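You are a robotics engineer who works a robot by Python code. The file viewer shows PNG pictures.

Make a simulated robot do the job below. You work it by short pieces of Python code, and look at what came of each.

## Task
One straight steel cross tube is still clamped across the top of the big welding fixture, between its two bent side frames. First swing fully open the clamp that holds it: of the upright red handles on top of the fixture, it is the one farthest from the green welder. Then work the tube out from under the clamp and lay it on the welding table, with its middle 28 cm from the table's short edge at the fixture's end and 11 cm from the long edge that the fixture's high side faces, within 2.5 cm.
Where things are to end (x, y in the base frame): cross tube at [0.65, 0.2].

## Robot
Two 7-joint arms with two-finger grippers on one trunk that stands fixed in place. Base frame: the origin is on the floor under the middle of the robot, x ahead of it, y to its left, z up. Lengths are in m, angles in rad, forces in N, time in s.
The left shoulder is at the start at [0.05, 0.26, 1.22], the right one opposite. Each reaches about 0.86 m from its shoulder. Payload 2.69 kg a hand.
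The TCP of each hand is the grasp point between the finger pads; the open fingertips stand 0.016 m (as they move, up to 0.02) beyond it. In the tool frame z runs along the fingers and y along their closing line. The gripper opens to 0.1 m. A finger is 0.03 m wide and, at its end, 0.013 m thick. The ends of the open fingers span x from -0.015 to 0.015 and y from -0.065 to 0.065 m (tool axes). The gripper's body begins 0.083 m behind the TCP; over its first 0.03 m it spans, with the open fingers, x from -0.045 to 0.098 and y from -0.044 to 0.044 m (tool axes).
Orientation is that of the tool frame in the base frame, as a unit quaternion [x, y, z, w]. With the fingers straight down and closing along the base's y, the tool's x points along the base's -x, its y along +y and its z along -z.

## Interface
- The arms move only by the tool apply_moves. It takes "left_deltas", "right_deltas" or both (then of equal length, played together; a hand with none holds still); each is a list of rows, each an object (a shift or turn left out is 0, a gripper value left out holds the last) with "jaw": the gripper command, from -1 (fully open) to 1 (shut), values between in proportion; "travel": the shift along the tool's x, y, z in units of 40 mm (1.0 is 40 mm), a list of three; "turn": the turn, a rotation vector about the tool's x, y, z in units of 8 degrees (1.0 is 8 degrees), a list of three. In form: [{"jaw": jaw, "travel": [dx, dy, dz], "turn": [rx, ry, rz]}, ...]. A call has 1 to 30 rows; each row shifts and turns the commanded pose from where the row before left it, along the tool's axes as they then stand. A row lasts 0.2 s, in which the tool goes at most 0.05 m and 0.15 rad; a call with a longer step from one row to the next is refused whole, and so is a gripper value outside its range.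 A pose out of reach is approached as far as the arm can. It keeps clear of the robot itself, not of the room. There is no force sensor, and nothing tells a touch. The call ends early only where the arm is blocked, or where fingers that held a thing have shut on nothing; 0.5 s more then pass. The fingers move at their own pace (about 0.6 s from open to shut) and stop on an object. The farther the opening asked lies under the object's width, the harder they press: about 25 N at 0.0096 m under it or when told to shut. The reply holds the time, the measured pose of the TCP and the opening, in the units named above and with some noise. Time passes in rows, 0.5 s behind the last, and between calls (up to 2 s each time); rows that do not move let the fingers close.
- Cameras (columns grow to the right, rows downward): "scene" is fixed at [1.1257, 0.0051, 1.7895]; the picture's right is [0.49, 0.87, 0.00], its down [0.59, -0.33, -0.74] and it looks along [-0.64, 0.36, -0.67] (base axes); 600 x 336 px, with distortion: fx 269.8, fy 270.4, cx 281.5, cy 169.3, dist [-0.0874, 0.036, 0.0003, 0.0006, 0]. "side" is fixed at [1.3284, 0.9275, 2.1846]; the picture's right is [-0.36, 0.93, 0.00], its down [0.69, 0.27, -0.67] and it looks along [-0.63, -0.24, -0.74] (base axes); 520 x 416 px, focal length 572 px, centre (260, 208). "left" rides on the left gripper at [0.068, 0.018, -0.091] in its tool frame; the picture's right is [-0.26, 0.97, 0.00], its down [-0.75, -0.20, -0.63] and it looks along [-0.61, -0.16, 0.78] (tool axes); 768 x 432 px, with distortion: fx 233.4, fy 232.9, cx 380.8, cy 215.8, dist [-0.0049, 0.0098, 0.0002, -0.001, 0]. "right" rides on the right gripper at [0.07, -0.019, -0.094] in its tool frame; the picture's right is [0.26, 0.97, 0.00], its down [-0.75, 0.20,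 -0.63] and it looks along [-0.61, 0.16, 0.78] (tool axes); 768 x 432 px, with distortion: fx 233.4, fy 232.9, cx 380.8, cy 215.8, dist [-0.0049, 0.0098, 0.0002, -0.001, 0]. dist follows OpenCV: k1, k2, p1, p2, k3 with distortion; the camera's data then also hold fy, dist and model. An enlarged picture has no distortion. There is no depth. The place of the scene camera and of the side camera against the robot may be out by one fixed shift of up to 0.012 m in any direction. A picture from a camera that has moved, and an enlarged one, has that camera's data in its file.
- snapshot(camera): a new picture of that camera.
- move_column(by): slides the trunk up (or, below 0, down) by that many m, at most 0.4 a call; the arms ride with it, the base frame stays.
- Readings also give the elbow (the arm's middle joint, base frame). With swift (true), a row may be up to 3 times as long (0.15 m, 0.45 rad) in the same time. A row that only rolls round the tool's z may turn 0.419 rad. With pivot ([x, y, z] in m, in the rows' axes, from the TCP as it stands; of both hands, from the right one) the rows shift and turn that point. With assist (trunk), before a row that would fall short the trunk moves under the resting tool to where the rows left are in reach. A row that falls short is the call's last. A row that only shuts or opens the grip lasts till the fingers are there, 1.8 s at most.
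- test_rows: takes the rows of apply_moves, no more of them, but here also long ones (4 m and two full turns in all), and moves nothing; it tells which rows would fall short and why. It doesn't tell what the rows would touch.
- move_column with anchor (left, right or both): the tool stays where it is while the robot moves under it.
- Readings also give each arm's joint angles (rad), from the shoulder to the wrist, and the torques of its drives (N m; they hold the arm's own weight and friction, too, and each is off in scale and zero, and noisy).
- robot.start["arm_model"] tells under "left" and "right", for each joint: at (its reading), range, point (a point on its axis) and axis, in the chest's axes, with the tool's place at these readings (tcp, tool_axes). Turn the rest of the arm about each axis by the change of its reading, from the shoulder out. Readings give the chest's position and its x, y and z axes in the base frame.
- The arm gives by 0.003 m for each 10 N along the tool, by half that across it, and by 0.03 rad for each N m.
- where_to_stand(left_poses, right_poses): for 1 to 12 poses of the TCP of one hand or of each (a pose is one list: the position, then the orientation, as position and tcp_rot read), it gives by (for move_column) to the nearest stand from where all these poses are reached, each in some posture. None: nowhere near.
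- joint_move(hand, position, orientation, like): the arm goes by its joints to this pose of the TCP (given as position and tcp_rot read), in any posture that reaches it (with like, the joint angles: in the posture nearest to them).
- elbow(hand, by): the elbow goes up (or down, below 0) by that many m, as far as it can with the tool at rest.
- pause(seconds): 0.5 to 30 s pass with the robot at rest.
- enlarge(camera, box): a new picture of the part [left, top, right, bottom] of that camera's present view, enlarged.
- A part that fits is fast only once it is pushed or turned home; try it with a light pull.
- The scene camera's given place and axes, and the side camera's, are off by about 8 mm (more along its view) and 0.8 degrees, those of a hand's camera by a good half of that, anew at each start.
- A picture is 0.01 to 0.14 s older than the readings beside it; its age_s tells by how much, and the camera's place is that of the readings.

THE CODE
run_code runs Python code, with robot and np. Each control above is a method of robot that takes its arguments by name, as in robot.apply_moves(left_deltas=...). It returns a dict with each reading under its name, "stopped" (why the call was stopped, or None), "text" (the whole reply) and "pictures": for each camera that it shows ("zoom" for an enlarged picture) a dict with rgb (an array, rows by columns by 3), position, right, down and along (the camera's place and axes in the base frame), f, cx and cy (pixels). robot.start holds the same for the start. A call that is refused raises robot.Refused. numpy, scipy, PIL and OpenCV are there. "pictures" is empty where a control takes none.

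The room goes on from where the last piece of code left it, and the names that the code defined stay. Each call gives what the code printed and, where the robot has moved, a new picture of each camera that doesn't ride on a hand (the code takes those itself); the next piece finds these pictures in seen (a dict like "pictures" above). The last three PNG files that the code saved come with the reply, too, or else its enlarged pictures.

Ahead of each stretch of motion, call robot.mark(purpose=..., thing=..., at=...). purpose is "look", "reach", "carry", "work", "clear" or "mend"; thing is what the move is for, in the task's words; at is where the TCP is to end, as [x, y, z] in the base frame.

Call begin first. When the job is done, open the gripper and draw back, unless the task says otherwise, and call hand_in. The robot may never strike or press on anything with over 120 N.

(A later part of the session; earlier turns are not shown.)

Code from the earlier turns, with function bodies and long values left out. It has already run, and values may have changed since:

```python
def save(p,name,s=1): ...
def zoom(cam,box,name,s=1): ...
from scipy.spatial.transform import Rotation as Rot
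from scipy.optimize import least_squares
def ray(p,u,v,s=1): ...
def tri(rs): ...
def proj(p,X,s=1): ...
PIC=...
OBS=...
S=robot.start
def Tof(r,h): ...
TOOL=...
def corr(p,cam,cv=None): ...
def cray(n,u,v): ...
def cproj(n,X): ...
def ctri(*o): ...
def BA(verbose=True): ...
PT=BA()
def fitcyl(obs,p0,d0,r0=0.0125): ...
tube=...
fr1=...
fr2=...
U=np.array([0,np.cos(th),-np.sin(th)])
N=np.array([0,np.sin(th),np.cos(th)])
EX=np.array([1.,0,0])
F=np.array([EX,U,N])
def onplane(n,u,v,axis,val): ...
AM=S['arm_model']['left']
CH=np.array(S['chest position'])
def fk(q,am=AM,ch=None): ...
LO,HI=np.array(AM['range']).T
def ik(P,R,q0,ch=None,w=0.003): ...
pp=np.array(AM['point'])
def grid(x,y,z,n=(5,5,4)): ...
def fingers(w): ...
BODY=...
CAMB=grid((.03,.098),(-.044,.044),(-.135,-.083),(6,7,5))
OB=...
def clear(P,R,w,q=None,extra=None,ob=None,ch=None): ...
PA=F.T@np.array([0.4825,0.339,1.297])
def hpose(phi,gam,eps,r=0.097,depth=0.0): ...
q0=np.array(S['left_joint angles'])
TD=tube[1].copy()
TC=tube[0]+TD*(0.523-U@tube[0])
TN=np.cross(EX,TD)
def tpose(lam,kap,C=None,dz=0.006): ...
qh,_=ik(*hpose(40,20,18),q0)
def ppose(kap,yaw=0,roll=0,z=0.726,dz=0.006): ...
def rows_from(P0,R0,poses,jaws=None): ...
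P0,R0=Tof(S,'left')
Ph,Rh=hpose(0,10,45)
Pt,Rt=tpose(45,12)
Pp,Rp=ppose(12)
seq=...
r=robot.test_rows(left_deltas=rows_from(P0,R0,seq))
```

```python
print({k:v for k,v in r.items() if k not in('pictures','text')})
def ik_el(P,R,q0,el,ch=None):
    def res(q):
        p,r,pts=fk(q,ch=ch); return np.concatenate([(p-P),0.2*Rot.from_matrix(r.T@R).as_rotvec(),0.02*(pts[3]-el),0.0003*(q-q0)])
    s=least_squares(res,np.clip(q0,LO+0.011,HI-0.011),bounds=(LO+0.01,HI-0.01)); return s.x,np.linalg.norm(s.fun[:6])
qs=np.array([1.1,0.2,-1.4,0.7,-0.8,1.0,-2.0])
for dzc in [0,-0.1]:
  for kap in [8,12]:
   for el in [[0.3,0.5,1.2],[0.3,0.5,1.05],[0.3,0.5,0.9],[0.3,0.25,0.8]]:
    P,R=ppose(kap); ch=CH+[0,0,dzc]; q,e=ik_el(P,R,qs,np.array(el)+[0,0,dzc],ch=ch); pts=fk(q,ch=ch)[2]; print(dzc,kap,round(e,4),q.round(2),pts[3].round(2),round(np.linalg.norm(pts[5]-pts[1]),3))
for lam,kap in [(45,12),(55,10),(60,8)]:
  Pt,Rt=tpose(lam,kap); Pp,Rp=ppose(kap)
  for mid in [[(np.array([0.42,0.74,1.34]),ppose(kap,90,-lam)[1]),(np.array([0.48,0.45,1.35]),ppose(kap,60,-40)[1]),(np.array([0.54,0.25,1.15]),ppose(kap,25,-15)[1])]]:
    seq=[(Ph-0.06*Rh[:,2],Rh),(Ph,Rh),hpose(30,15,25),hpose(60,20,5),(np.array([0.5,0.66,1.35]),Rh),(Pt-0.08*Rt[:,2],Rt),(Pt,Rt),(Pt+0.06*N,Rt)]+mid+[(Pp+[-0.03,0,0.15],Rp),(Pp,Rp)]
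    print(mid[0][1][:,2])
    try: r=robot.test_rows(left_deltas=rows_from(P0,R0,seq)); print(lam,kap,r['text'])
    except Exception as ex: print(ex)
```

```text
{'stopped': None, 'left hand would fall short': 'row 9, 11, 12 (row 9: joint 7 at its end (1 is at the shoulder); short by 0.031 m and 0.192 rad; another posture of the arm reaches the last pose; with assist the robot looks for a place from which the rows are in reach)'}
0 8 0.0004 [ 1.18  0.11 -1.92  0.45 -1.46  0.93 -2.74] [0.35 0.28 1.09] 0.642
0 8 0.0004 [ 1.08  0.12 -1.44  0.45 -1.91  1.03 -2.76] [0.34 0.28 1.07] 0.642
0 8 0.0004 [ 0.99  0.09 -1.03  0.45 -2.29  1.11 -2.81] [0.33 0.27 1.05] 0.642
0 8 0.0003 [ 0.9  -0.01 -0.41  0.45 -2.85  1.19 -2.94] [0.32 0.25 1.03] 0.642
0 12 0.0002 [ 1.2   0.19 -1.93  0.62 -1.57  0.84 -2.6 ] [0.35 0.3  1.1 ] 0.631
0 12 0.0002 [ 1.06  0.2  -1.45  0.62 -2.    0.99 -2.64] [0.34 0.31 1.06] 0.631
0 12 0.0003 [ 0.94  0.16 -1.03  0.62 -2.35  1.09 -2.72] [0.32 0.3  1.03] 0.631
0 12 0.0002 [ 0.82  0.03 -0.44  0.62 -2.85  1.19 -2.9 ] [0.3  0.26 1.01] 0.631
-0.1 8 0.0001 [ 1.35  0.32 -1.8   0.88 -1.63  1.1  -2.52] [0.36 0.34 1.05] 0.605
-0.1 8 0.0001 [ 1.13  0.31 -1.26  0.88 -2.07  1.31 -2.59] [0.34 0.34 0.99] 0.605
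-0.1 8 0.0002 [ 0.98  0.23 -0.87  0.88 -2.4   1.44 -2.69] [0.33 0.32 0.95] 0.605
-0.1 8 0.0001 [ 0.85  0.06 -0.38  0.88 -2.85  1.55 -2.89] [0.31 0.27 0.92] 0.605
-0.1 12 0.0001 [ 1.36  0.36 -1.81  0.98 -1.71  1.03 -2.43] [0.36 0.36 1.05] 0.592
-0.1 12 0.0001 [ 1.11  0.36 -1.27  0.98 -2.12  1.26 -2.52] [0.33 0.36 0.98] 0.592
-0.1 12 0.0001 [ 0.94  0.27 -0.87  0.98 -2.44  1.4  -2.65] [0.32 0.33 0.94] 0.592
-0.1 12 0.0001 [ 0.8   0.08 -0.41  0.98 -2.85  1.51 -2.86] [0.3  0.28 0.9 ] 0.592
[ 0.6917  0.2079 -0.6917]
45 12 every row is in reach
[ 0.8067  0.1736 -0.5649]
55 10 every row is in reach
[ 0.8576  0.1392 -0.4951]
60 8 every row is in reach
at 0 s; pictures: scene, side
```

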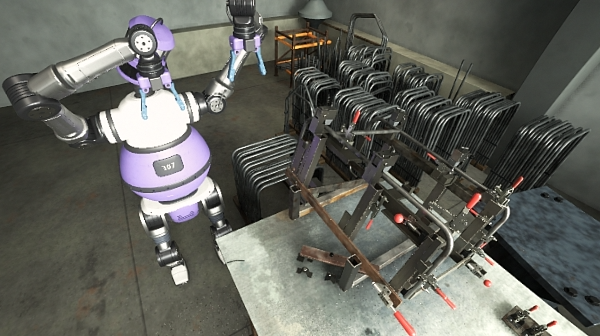

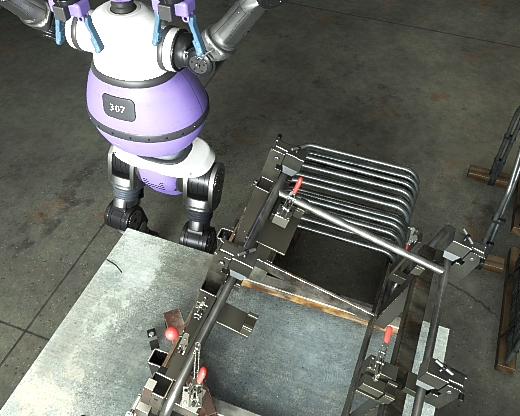

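```python
from scipy.interpolate import PchipInterpolator, CubicSpline
from scipy.spatial.transform import RotationSpline, Slerp
def path(wps,vl=0.04,va=0.13,ease=(True,True),n=None):
    Ps=np.array([w[0] for w in wps]); Rs=Rot.from_matrix(np.array([w[1] for w in wps]))
    seg=[max(np.linalg.norm(Ps[i+1]-Ps[i])/vl,(Rs[i].inv()*Rs[i+1]).magnitude()/va,1e-3) for i in range(len(Ps)-1)]
    t=np.concatenate([[0],np.cumsum(seg)])
    fp=PchipInterpolator(t,Ps@F.T); rv=PchipInterpolator(t,(Rs*Rs[0].inv()).as_rotvec())
    tt=np.linspace(0,t[-1],600); PP=fp(tt)@F; RR=Rot.from_rotvec(rv(tt))*Rs[0]
    c=np.concatenate([[0],np.cumsum(np.maximum(np.linalg.norm(np.diff(PP,axis=0),axis=1)/vl,(RR[:-1].inv()*RR[1:]).magnitude()/va))])
    k=1
    while True:
        v=np.ones(k)
        for j,a in enumerate([0.35,0.7]):
            if j<k:
                if ease[0]: v[j]=min(v[j],a)
                if ease[1]: v[k-1-j]=min(v[k-1-j],a)
        if v.sum()>=c[-1] and (n is None or k>=n): break
        k+=1
    ti=np.interp(np.cumsum(v)/v.sum()*c[-1],c,tt)
    return [(fp(a)@F,(Rot.from_rotvec(rv(a))*Rs[0]).as_matrix()) for a in ti]
CMD=[P0.copy(),R0.copy()]; LAST=S
def jaw(w): return 1-2*w/0.1
def check(poses,w,q=None,tubeT=None,every=1,ob=None):
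    q=np.array(LAST['left_joint angles']) if q is None else q; ch=np.array(LAST['chest position'])
    for i,(P,R) in enumerate(poses):
        q,e=ik(P,R,q,ch=ch)
        if i%every==0 or i==len(poses)-1:
            print(i,P.round(3),round(e,3),q.round(2),clear(P,R,w[i] if np.ndim(w) else w,q,None if tubeT is None else tubeT@R.T+P,ob,ch))
def go(poses,ws=None,**kw):
    global LAST
    rows=rows_from(CMD[0],CMD[1],poses,None if ws is None else [None if w is None else jaw(w) for w in ws])
    r=robot.apply_moves(left_deltas=rows,**kw); LAST=r
    CMD[0],CMD[1]=poses[-1][0].copy(),poses[-1][1].copy()
    P,R=Tof(r,'left')
    print('stopped',r['stopped'],'t',r['time_s'],'P',P,'err(x,s,h) mm',(F@(P-CMD[0])*1000).round(1),'rot err',Rot.from_matrix(R@CMD[1].T).as_rotvec().round(3),'w',r['left_grip_width'])
    print('q',r['left_joint angles'],'tau',r['left_joint torques'],'elbow',r['left_elbow'],'chest',r['chest position'])
    if r['stopped']: print(r['text'])
    return r
def test(poses):
    print(robot.test_rows(left_deltas=rows_from(CMD[0],CMD[1],poses))['text'])
Ph,Rh=hpose(0,12,42)
pre=Ph-0.045*Rh[:,2]
Rm=Slerp([0,1],Rot.from_matrix([R0,Rh]))(0.75).as_matrix()
ps=path([(P0,R0),(np.array([0.455,0.56,1.385]),Rm),(pre,Rh)])
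ws=np.linspace(0.1,0.05,len(ps)+1)[1:]
check(ps,ws); test(ps)
```

```text
0 [0.313 0.332 1.429] 0.0 [ 0.03  2.45  0.64  1.55 -0.59  2.   -2.59] {'fing': (246, 'blk1'), 'body': (326, 'blk1'), 'cam': (334, 'blk1'), 'fore': (320, 'blk1'), 'upper': (296, 'low')}
1 [0.329 0.347 1.428] 0.0 [ 0.02  2.46  0.61  1.52 -0.65  1.98 -2.57] {'fing': (235, 'blk1'), 'body': (318, 'blk1'), 'cam': (326, 'blk1'), 'fore': (317, 'blk1'), 'upper': (296, 'low')}
2 [0.35  0.37  1.427] 0.0 [ 0.    2.47  0.57  1.48 -0.72  1.94 -2.54] {'fing': (219, 'blk1'), 'body': (305, 'blk1'), 'cam': (313, 'blk1'), 'fore': (313, 'blk1'), 'upper': (295, 'low')}
3 [0.371 0.395 1.423] 0.0 [-0.02  2.47  0.52  1.44 -0.79  1.9  -2.5 ] {'fing': (202, 'blk1'), 'body': (292, 'blk1'), 'cam': (299, 'blk1'), 'fore': (306, 'blk1'), 'upper': (293, 'low')}
4 [0.39  0.421 1.419] 0.0 [-0.04  2.48  0.48  1.41 -0.86  1.85 -2.45] {'fing': (184, 'blk1'), 'body': (278, 'blk1'), 'cam': (283, 'blk1'), 'fore': (299, 'blk1'), 'upper': (291, 'low')}
5 [0.408 0.449 1.413] 0.0 [-0.06  2.48  0.43  1.38 -0.93  1.8  -2.4 ] {'fing': (165, 'blk1'), 'body': (264, 'blk1'), 'cam': (266, 'blk1'), 'fore': (289, 'blk1'), 'upper': (289, 'low')}
6 [0.424 0.478 1.406] 0.0 [-0.08  2.47  0.39  1.34 -0.99  1.75 -2.34] {'fing': (147, 'blk1'), 'body': (246, 'blk1'), 'cam': (248, 'blk1'), 'fore': (278, 'blk1'), 'upper': (285, 'blk1')}
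7 [0.438 0.509 1.398] 0.0 [-0.11  2.47  0.34  1.31 -1.05  1.69 -2.28] {'fing': (127, 'blk1'), 'body': (227, 'blk1'), 'cam': (228, 'blk1'), 'fore': (265, 'blk1'), 'upper': (279, 'blk1')}
8 [0.45  0.542 1.39 ] 0.0 [-0.14  2.46  0.29  1.27 -1.1   1.64 -2.22] {'fing': (109, 'blk1'), 'body': (208, 'blk1'), 'cam': (206, 'blk1'), 'fore': (251, 'blk1'), 'upper': (272, 'blk1')}
9 [0.459 0.577 1.378] 0.0 [-0.18  2.45  0.25  1.23 -1.16  1.58 -2.15] {'fing': (96, 'blk1'), 'body': (186, 'blk1'), 'cam': (179, 'blk1'), 'fore': (234, 'blk1'), 'upper': (262, 'blk1')}
10 [0.467 0.608 1.355] 0.0 [-0.2   2.42  0.2   1.23 -1.21  1.51 -2.06] {'fing': (70, 'tb1'), 'body': (155, 'blk1'), 'cam': (143, 'blk1'), 'fore': (211, 'blk1'), 'upper': (251, 'blk1')}
11 [0.472 0.636 1.327] 0.0 [-0.23  2.39  0.15  1.24 -1.27  1.44 -1.96] {'fing': (53, 'tb1'), 'body': (122, 'blk1'), 'cam': (105, 'blk1'), 'fore': (184, 'blk1'), 'upper': (240, 'blk1')}
12 [0.475 0.655 1.306] 0.0 [-0.26  2.37  0.12  1.24 -1.3   1.39 -1.9 ] {'fing': (50, 'tb1'), 'body': (98, 'tb1'), 'cam': (77, 'blk1'), 'fore': (165, 'blk1'), 'upper': (230, 'blk1')}
13 [0.476 0.664 1.296] 0.0 [-0.27  2.35  0.11  1.24 -1.32  1.37 -1.87] {'fing': (50, 'tb1'), 'body': (85, 'tb1'), 'cam': (64, 'blk1'), 'fore': (155, 'blk1'), 'upper': (225, 'blk1')}
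every row is in reach
at 0 s; pictures: scene, side
```

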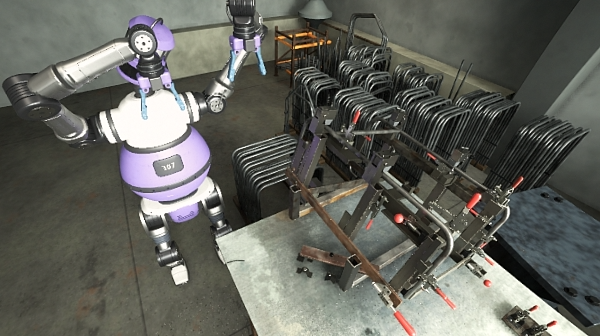

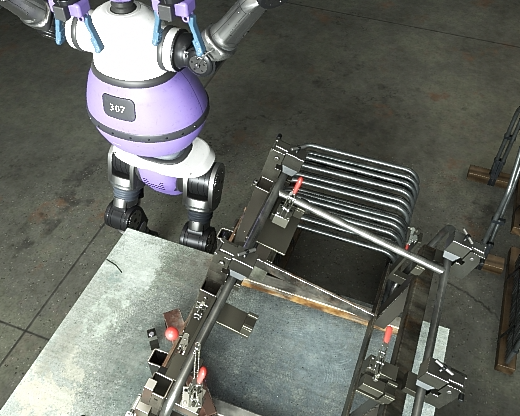

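```python
robot.mark(purpose='reach',thing='red handle of the clamp',at=Ph.tolist())
r=go(ps,ws); S1=r
L1=robot.snapshot(camera='left')['pictures']['left']; save(L1,'L1.png',2)
m1=zoom('scene',[315,85,395,150],'m1.png',2.5)
m2=zoom('side',[245,135,345,225],'m2.png',2.5)
PIC.update({'L1':(L1,2,'left'),'m1':(m1,2.5,'scene'),'m2':(m2,2.5,'side')})
for k in ['A','B','C','tip','hb','sp','bs','bb','tbar']: print(k,cproj('L1',PT[k]))
```

```text
stopped None t 3.4 P [0.4769 0.6629 1.2928] err(x,s,h) mm [ 1.4 -0.6 -3.8] rot err [ 0.001 -0.002  0.002] w 0.05
q [-0.283, 2.314, 0.175, 1.246, -1.381, 1.405, -1.85] tau [10.14, 10.18, 5.08, -3.45, -0.41, -0.22, -0.04] elbow [0.1298, 0.4985, 1.4296] chest [-0.0008, -0.0, 1.2203]
m1.png (332, 600, 3) {'position': array([1.1257, 0.0051, 1.7895]), 'right': array([0.4896, 0.8719, 0.    ]), 'down': array([ 0.5875, -0.3299, -0.7389]), 'along': array([-0.6443,  0.3618, -0.6738]), 'f': 1341.1, 'cx': -71.7, 'cy': 427.6, 'age_s': 0.113}
m2.png (416, 520, 3) {'position': array([1.3284, 0.9275, 2.1846]), 'right': array([-0.3603,  0.9328,  0.    ]), 'down': array([ 0.6915,  0.2671, -0.6712]), 'along': array([-0.6261, -0.2418, -0.7413]), 'f': 2641.5, 'cx': 98.2, 'cy': 337.4, 'age_s': 0.115}
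A [705.0647  66.7685]
B [723.4444 187.919 ]
C [670.2746 145.9931]
tip [779.0723 396.4717]
hb [747.101 266.399]
sp [844.1711 144.9063]
bs [650.4669  69.9347]
bb [704.3175  39.7876]
tbar [1140.9415  122.3316]
at 3 s; pictures: scene, side, L1.png, m1.png, m2.png
```

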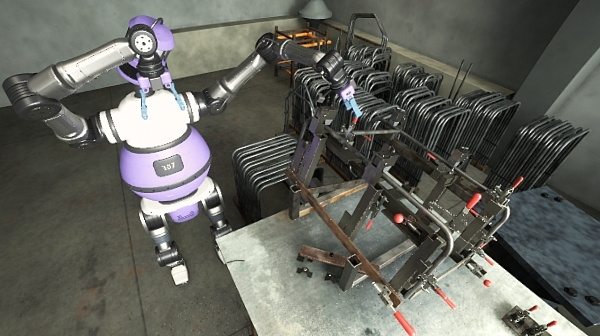

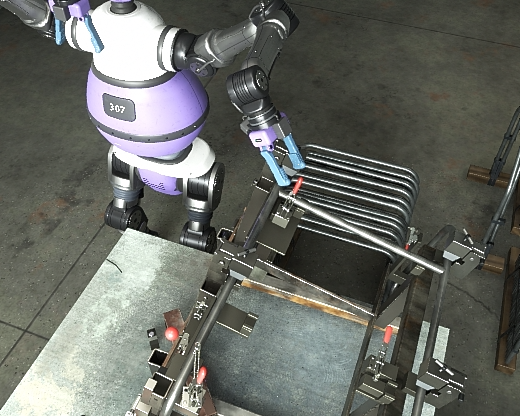

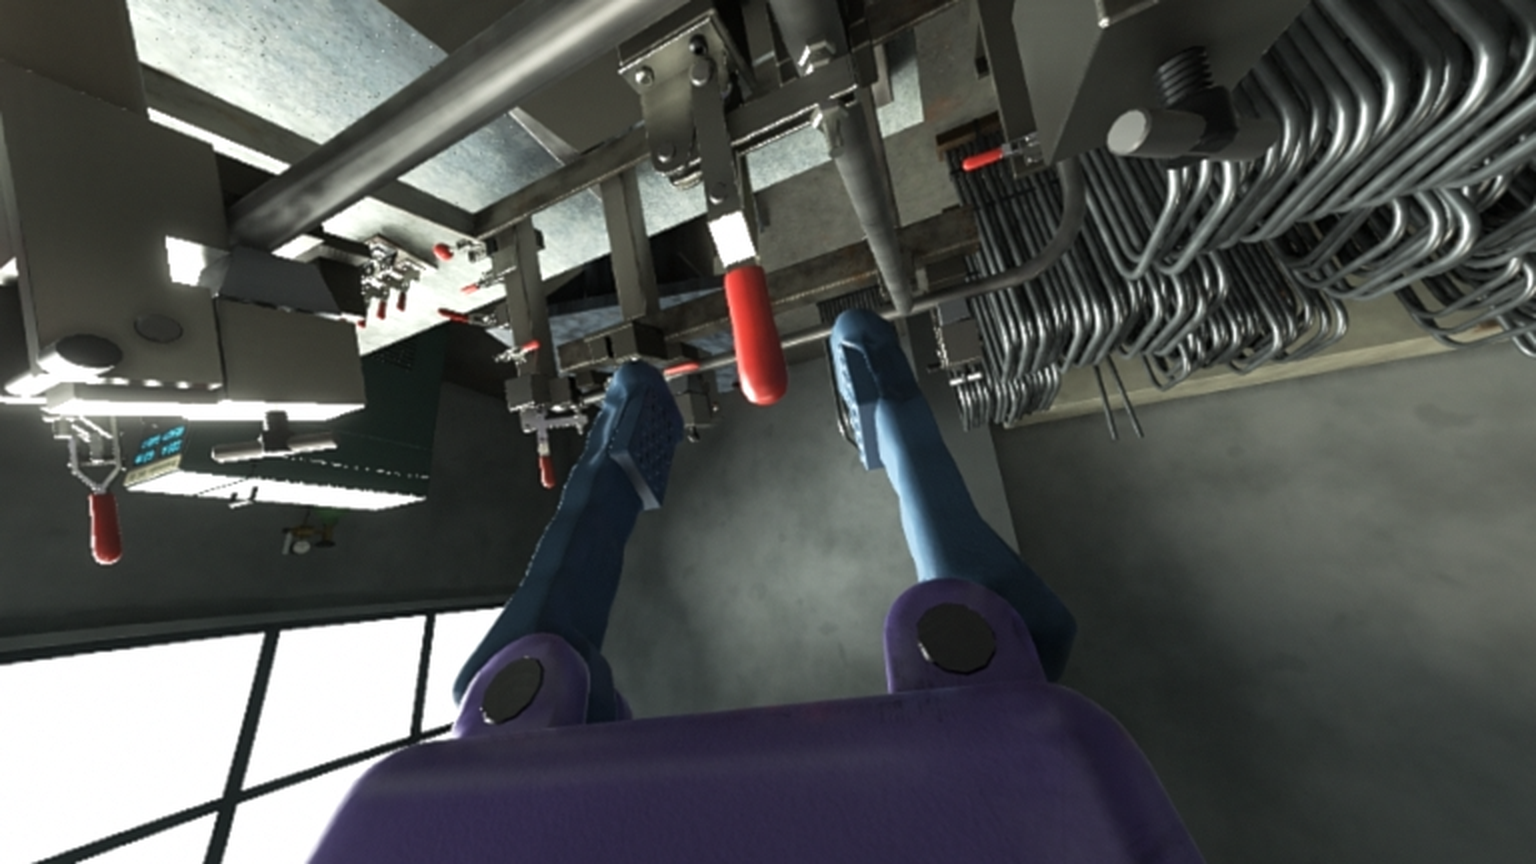

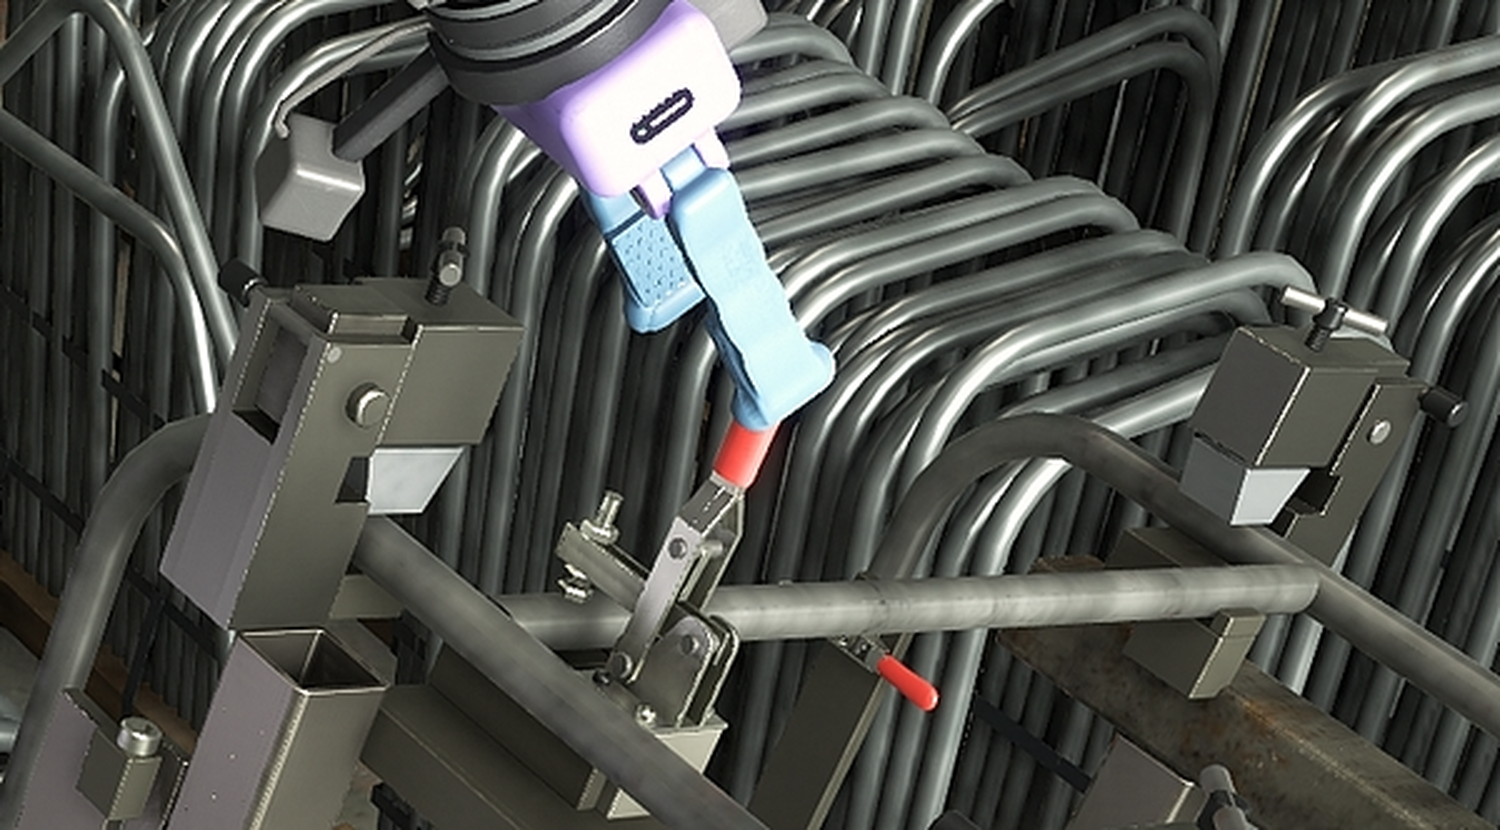

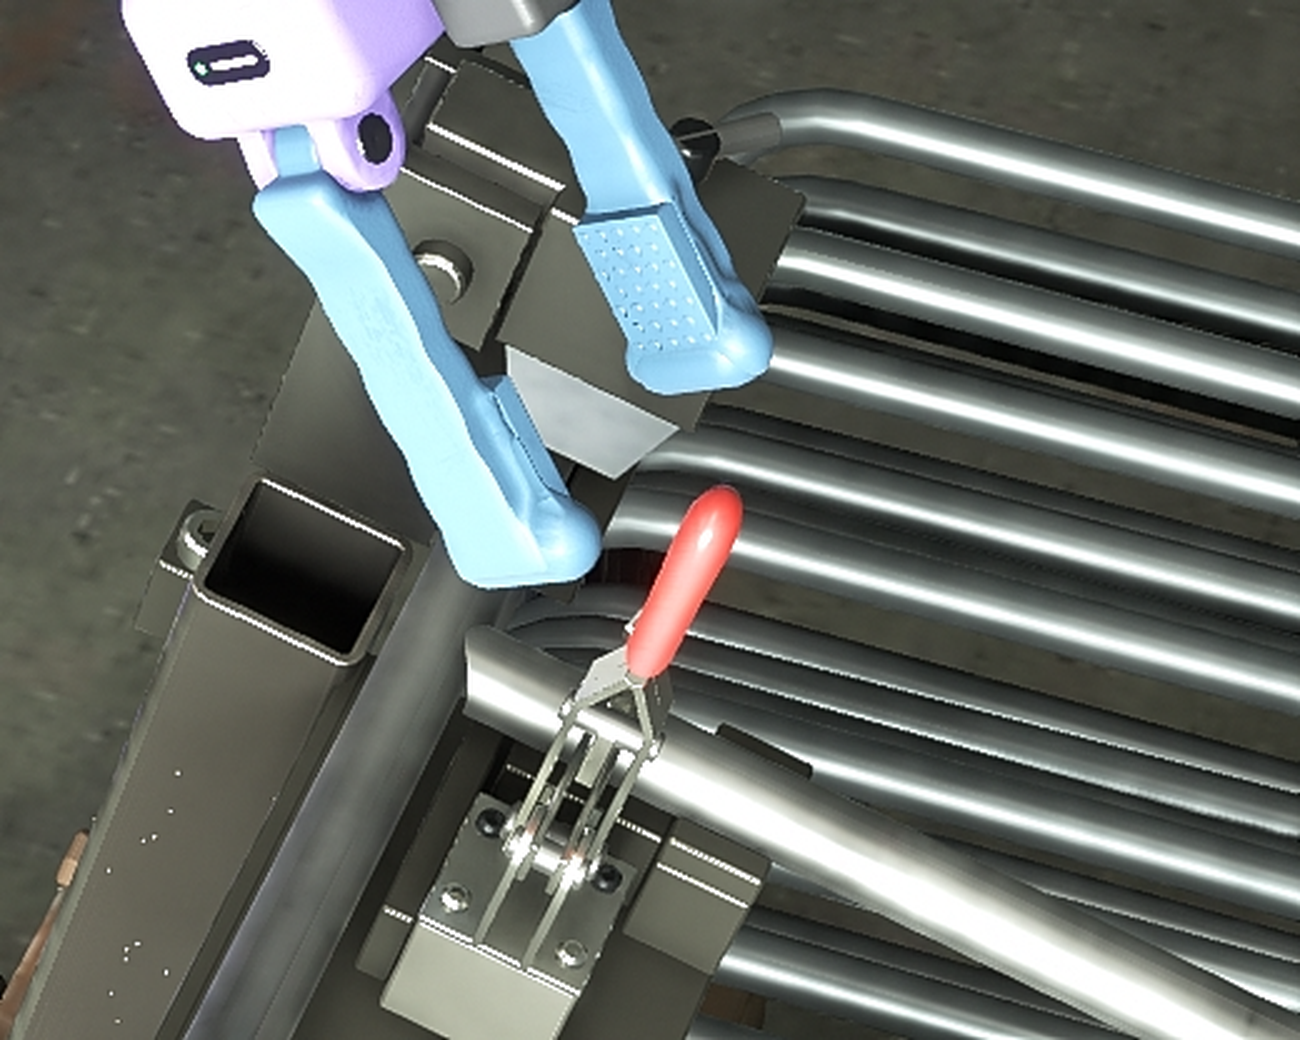

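```python
n1=zoom('left',[290,0,460,210],'n1.png',2)
n2=zoom('left',[410,120,510,180],'n2.png',2)
n3=zoom('left',[320,0,450,80],'n3.png',2)
PIC.update({'n1':(n1,2,'left'),'n2':(n2,2,'left'),'n3':(n3,2,'left')})
def camR(p): return np.array([p['right'],p['down'],p['along']]).T
Rc=R0.T@camR(S['pictures']['left']); tc=R0.T@(S['pictures']['left']['position']-P0); print(tc)
for p in [L1,n1,n2,n3]:
    R=camR(p)@Rc.T; print(p['position']-R@tc,CMD[0])
print(fk(np.array(r['left_joint angles']))[0])
```

```text
n1.png (435, 768, 3) {'position': array([0.4376, 0.561 , 1.3315]), 'right': array([-0.9107,  0.4035,  0.0893]), 'down': array([0.2018, 0.2456, 0.9481]), 'along': array([ 0.3606,  0.8815, -0.3051]), 'f': 484.2, 'cx': 395.7, 'cy': 447.3, 'age_s': 0.111}
n2.png (435, 768, 3) {'position': array([0.4376, 0.561 , 1.3315]), 'right': array([-0.9107,  0.4035,  0.0893]), 'down': array([0.2018, 0.2456, 0.9481]), 'along': array([ 0.3606,  0.8815, -0.3051]), 'f': 1686.1, 'cx': -189.3, 'cy': 694.4, 'age_s': 0.111}
n3.png (435, 768, 3) {'position': array([0.4376, 0.561 , 1.3315]), 'right': array([-0.9107,  0.4035,  0.0893]), 'down': array([0.2018, 0.2456, 0.9481]), 'along': array([ 0.3606,  0.8815, -0.3051]), 'f': 1275.6, 'cx': 360.2, 'cy': 1178.9, 'age_s': 0.111}
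[ 0.0672  0.0178 -0.0915]
[0.4781 0.6614 1.293 ] [0.4755 0.6644 1.2963]
[0.4781 0.6614 1.293 ] [0.4755 0.6644 1.2963]
[0.4781 0.6614 1.293 ] [0.4755 0.6644 1.2963]
[0.4781 0.6614 1.293 ] [0.4755 0.6644 1.2963]
[0.477  0.6631 1.2942]
at 3 s; pictures: n1.png, n2.png, n3.png
```

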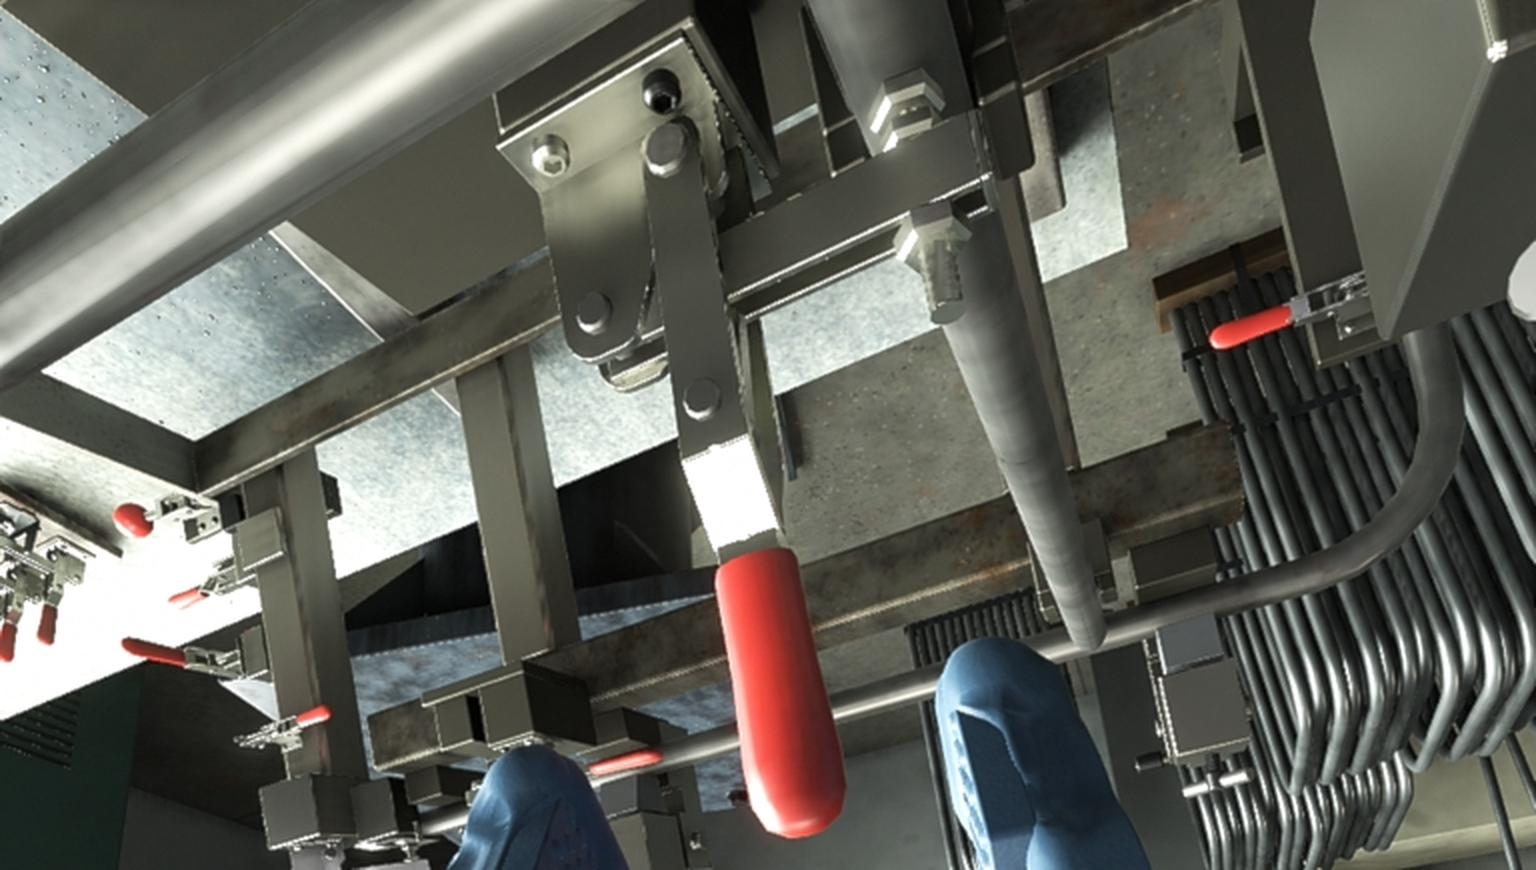

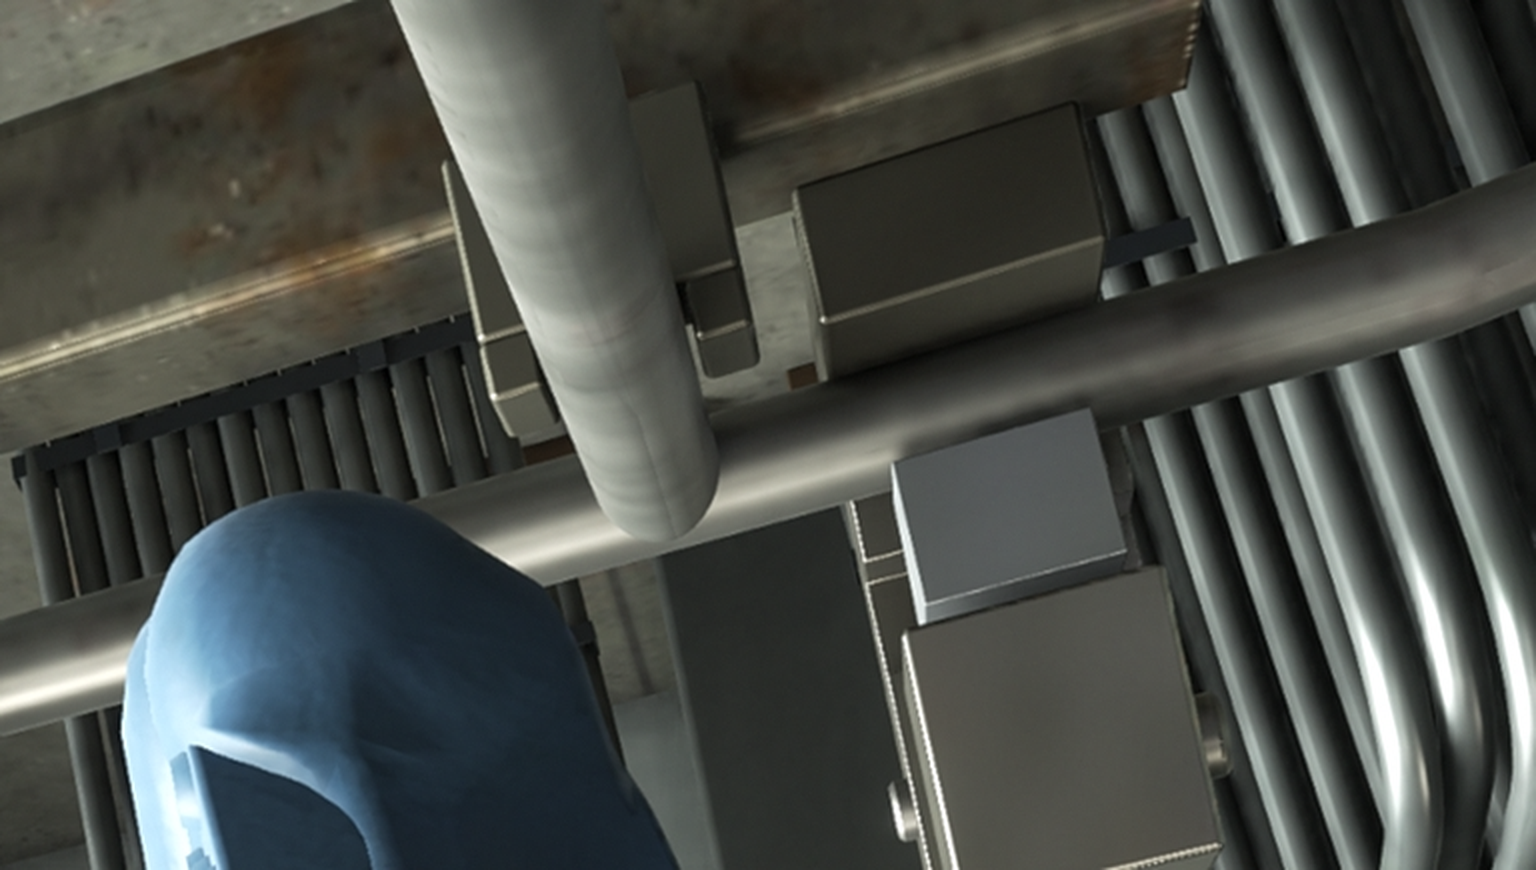

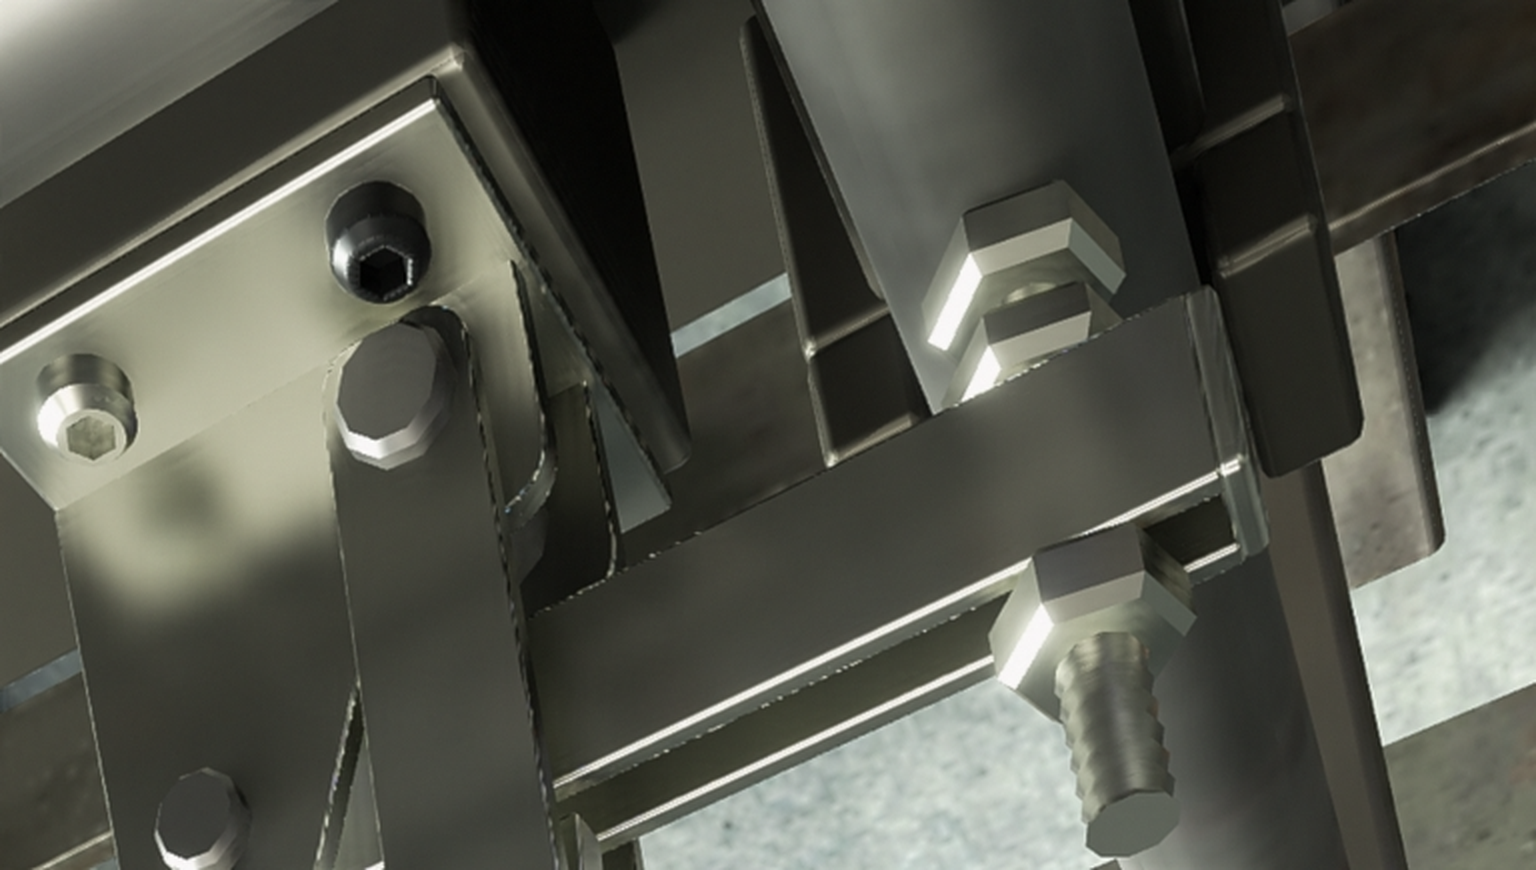

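```python
S=dict(S); S['left1_position']=S1['left_position']; S['left1_tcp_rot']=S1['left_tcp_rot']
TOOL['l1p-f']=('left1',0,(-1,-1),[('m2',374,139)])
for k,o in {'A':('n3',385,378),'B':('n1',700,396),'C':('n3',197,813),'bs':('n3',88,432),'bb':('n3',383,268),'sp':('n3',1131,824),'tbar':('L1',1128,131),'k3':('n2',892,462),'k4':('n1',1250,741),'k1':('n1',1174,759)}.items(): OBS[k].append(o)
OBS['lip1']=[('e2',233,402),('e3',533,473),('n2',491,396)]
OBS['b2tb']=[('g1',358,594),('g2',937,369)]
PT=BA()
for k in ['A','B','C','tip','hb','bs','bb','sp','tbar','blk1','k1','k2','k3','k4','lip1']: print(k,F@PT[k])
TOBS=[('e1',450,275),('e1',940,508),('e1',400,535),('e1',1250,935),('e2',150,66),('e2',800,379),('e2',60,264),('e2',750,588),
('e3',100,341),('e3',600,319),('e3',100,489),('e3',680,460),('c2',460,476),('c2',760,464),('c2',800,537),('c2',520,550),('n2',412,55),('n2',622,70),('n2',575,440),('n2',705,400),('n3',1150,70),('n3',790,80)]
tube=fitcyl(TOBS,np.array([0.443,0.85,1.105]),[0,0.966,-0.259]); print(tube)
```

```text
A [0.4827 0.6528 1.1693] [0.6, 0.7, 0.2, 0.4]
B [0.4848 0.6646 1.2101] [0.3, 0.2, 0.2, 0.1, 0.3]
C [0.5025 0.6603 1.1862] [0.5, 0.3, 0.3, 0.6, 0.2]
tip [0.4829 0.6936 1.277 ] [1.5, 1.1, 1.4, 1.1]
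hb [0.4854 0.6807 1.2308] [0.3, 1.1, 0.5, 0.9]
bs [0.5023 0.6487 1.1648] [0.3, 1.2, 0.2, 0.7]
bb [0.4806 0.649  1.1647] [0.2, 1.0, 0.2, 0.6]
sp [0.4447 0.6739 1.204 ] [0.5, 1.0, 0.2, 0.3]
corner [0.3699 0.086  0.7169] [0.3, 0.7, 1.0, 1.1]
w1 [0.5072 0.09   0.7188] [0.8, 0.2, 1.2, 0.8]
w2 [0.5342 0.1594 0.7186] [0.3, 0.0, 0.7, 0.1]
hex [0.7039 0.3569 0.7493] [0.3, 0.4, 0.2, 0.3]
r1 [0.6468 0.3668 0.7734] [0.5, 1.1, 1.4, 1.4]
r2 [0.615  0.4009 0.7731] [0.5, 0.5, 0.4, 1.0]
tbar [0.3895 0.639  1.2645] [0.8, 0.5, 0.2, 0.4, 0.0, 0.1]
blk1 [0.3942 0.5903 1.2553] [0.2, 0.2, 0.9, 0.6, 0.3]
blk2 [0.3848 0.5989 1.2588] [0.1, 0.6, 0.4, 0.1]
tb2 [0.4156 1.0884 1.1424] [0.1, 0.1]
piv2 [0.4217 1.1008 1.0956] [0.2, 0.3]
k1 [0.417  1.0483 1.1365] [0.2, 0.8, 1.1]
k2 [0.4131 1.0649 1.0599] [0.2, 0.3]
k3 [0.4129 1.0401 1.0665] [0.1, 0.3, 0.2]
k4 [0.3823 1.0485 1.1362] [0.0, 0.3, 0.8]
sq1 [0.4456 0.4527 0.9167] [0.3, 0.3]
fl [ 0.5469 -0.4503 -0.    ] [0.2, 0.8]
lip1 [0.4633 0.9859 1.0693] [0.1, 0.2, 0.2]
b2tb [0.7173 0.6387 1.2643] [0.1, 0.1]
lp+f [0.3163 0.3566 1.5008] [0.3, 0.1]
lp-f [0.3163 0.2922 1.5008] [0.3]
rp+f [0.3161 0.0699 1.4413] [0.2, 0.5]
rp-f [0.3159 0.0056 1.4413] [0.5]
lp-b [0.2937 0.2922 1.5008] [0.2]
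lp+b [0.2937 0.3566 1.5008] [0.2]
rp-b [0.2933 0.0057 1.4413] [0.1]
rp+b [0.2935 0.07   1.4413] [0.1]
lc- [0.3138 0.281  1.4473] [0.2, 0.8]
lc+ [0.3138 0.3678 1.4473] [0.4, 1.1]
rc- [ 0.3134 -0.0056  1.3878] [0.5, 0.3]
rc+ [0.3136 0.0812 1.3878] [0.7, 0.3]
l1p-f [0.4987 0.6275 1.3612] [0.1]
scene [-0.0115  0.0073  0.0057  0.0079  0.0091 -0.0141]
side [-0.0095  0.0129  0.0049 -0.0112  0.0038  0.0055]
left [ 0.0036  0.0008 -0.0132 -0.0023 -0.0025 -0.0063]
right [ 0.0014  0.001   0.0013 -0.0007 -0.0038  0.0065]
[ 0.0113  0.0322 -0.0724  0.0088  0.0434 -0.0189] 26.60380026777272
sd A [0.0006 0.0011 0.0021] corner [0.0017 0.001  0.0034]
A [0.4827 0.3279 1.2984]
B [0.4848 0.3288 1.3408]
C [0.5025 0.3308 1.3167]
tip [0.4829 0.3395 1.4131]
hb [0.4854 0.339  1.3651]
bs [0.5023 0.3251 1.293 ]
bb [0.4806 0.3254 1.293 ]
sp [0.4447 0.3393 1.3374]
tbar [0.3895 0.29   1.3868]
blk1 [0.3942 0.2453 1.3653]
k1 [0.417  0.7184 1.3691]
k2 [0.4131 0.7543 1.2994]
k3 [0.4129 0.7286 1.2993]
k4 [0.3823 0.7187 1.3688]
lip1 [0.4633 0.6756 1.288 ]
(array([0.4452, 0.8508, 1.1078]), array([ 0.0027,  0.9641, -0.2655]), np.float64(0.009501262598098912), array([ 0.2132,  0.3233, -0.2995, -0.7974,  0.5178,  0.3752,  0.4102,
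       -0.1507, -0.223 ,  0.0844,  0.0707,  0.2433, -0.6363, -0.6106,
        0.2744, -0.1225,  0.286 , -0.0459, -0.1081, -0.1776,  0.0074,
        0.3659]))
at 3 s; pictures: none, as the robot has not moved
```

```python
PA=F.T@np.array([0.4838,0.339,1.2985])
CMD[0]=np.array([0.4772,0.6626,1.2933])
Ph,Rh=hpose(0,12,42,depth=0.003)
ps=path([(CMD[0],CMD[1]),(Ph,Rh)],vl=0.025)
ws=list(np.linspace(0.05,0.036,len(ps)))
ps+= [(Ph,Rh)]; ws+=[0.013]
robot.mark(purpose='reach',thing='red handle of the clamp',at=Ph.tolist())
r=go(ps,ws)
def look(tag,boxs=([315,95,395,160],[245,150,345,240],[250,0,520,260])):
    a=robot.enlarge(camera='left',box=boxs[2])['pictures']['zoom']; save(a,tag+'L.png',2)
    b=robot.enlarge(camera='scene',box=boxs[0])['pictures']['zoom']; save(b,tag+'S.png',2)
    c=robot.enlarge(camera='side',box=boxs[1])['pictures']['zoom']; save(c,tag+'D.png',2)
    PIC.update({tag+'L':(a,2,'left'),tag+'S':(b,2,'scene'),tag+'D':(c,2,'side')})
look('p0')
```

```text
stopped None t 5.2 P [0.484  0.6918 1.2612] err(x,s,h) mm [-0.3  0.6  3.8] rot err [ 0.001 -0.002  0.002] w 0.0146
q [-0.339, 2.267, 0.155, 1.213, -1.407, 1.33, -1.869] tau [9.85, 10.45, 4.55, -3.17, -0.22, 0.67, 0.06] elbow [0.1394, 0.5116, 1.4151] chest [-0.0004, 0.0003, 1.2203]
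at 5 s; pictures: scene, side, p0L.png, p0S.png, p0D.png
```

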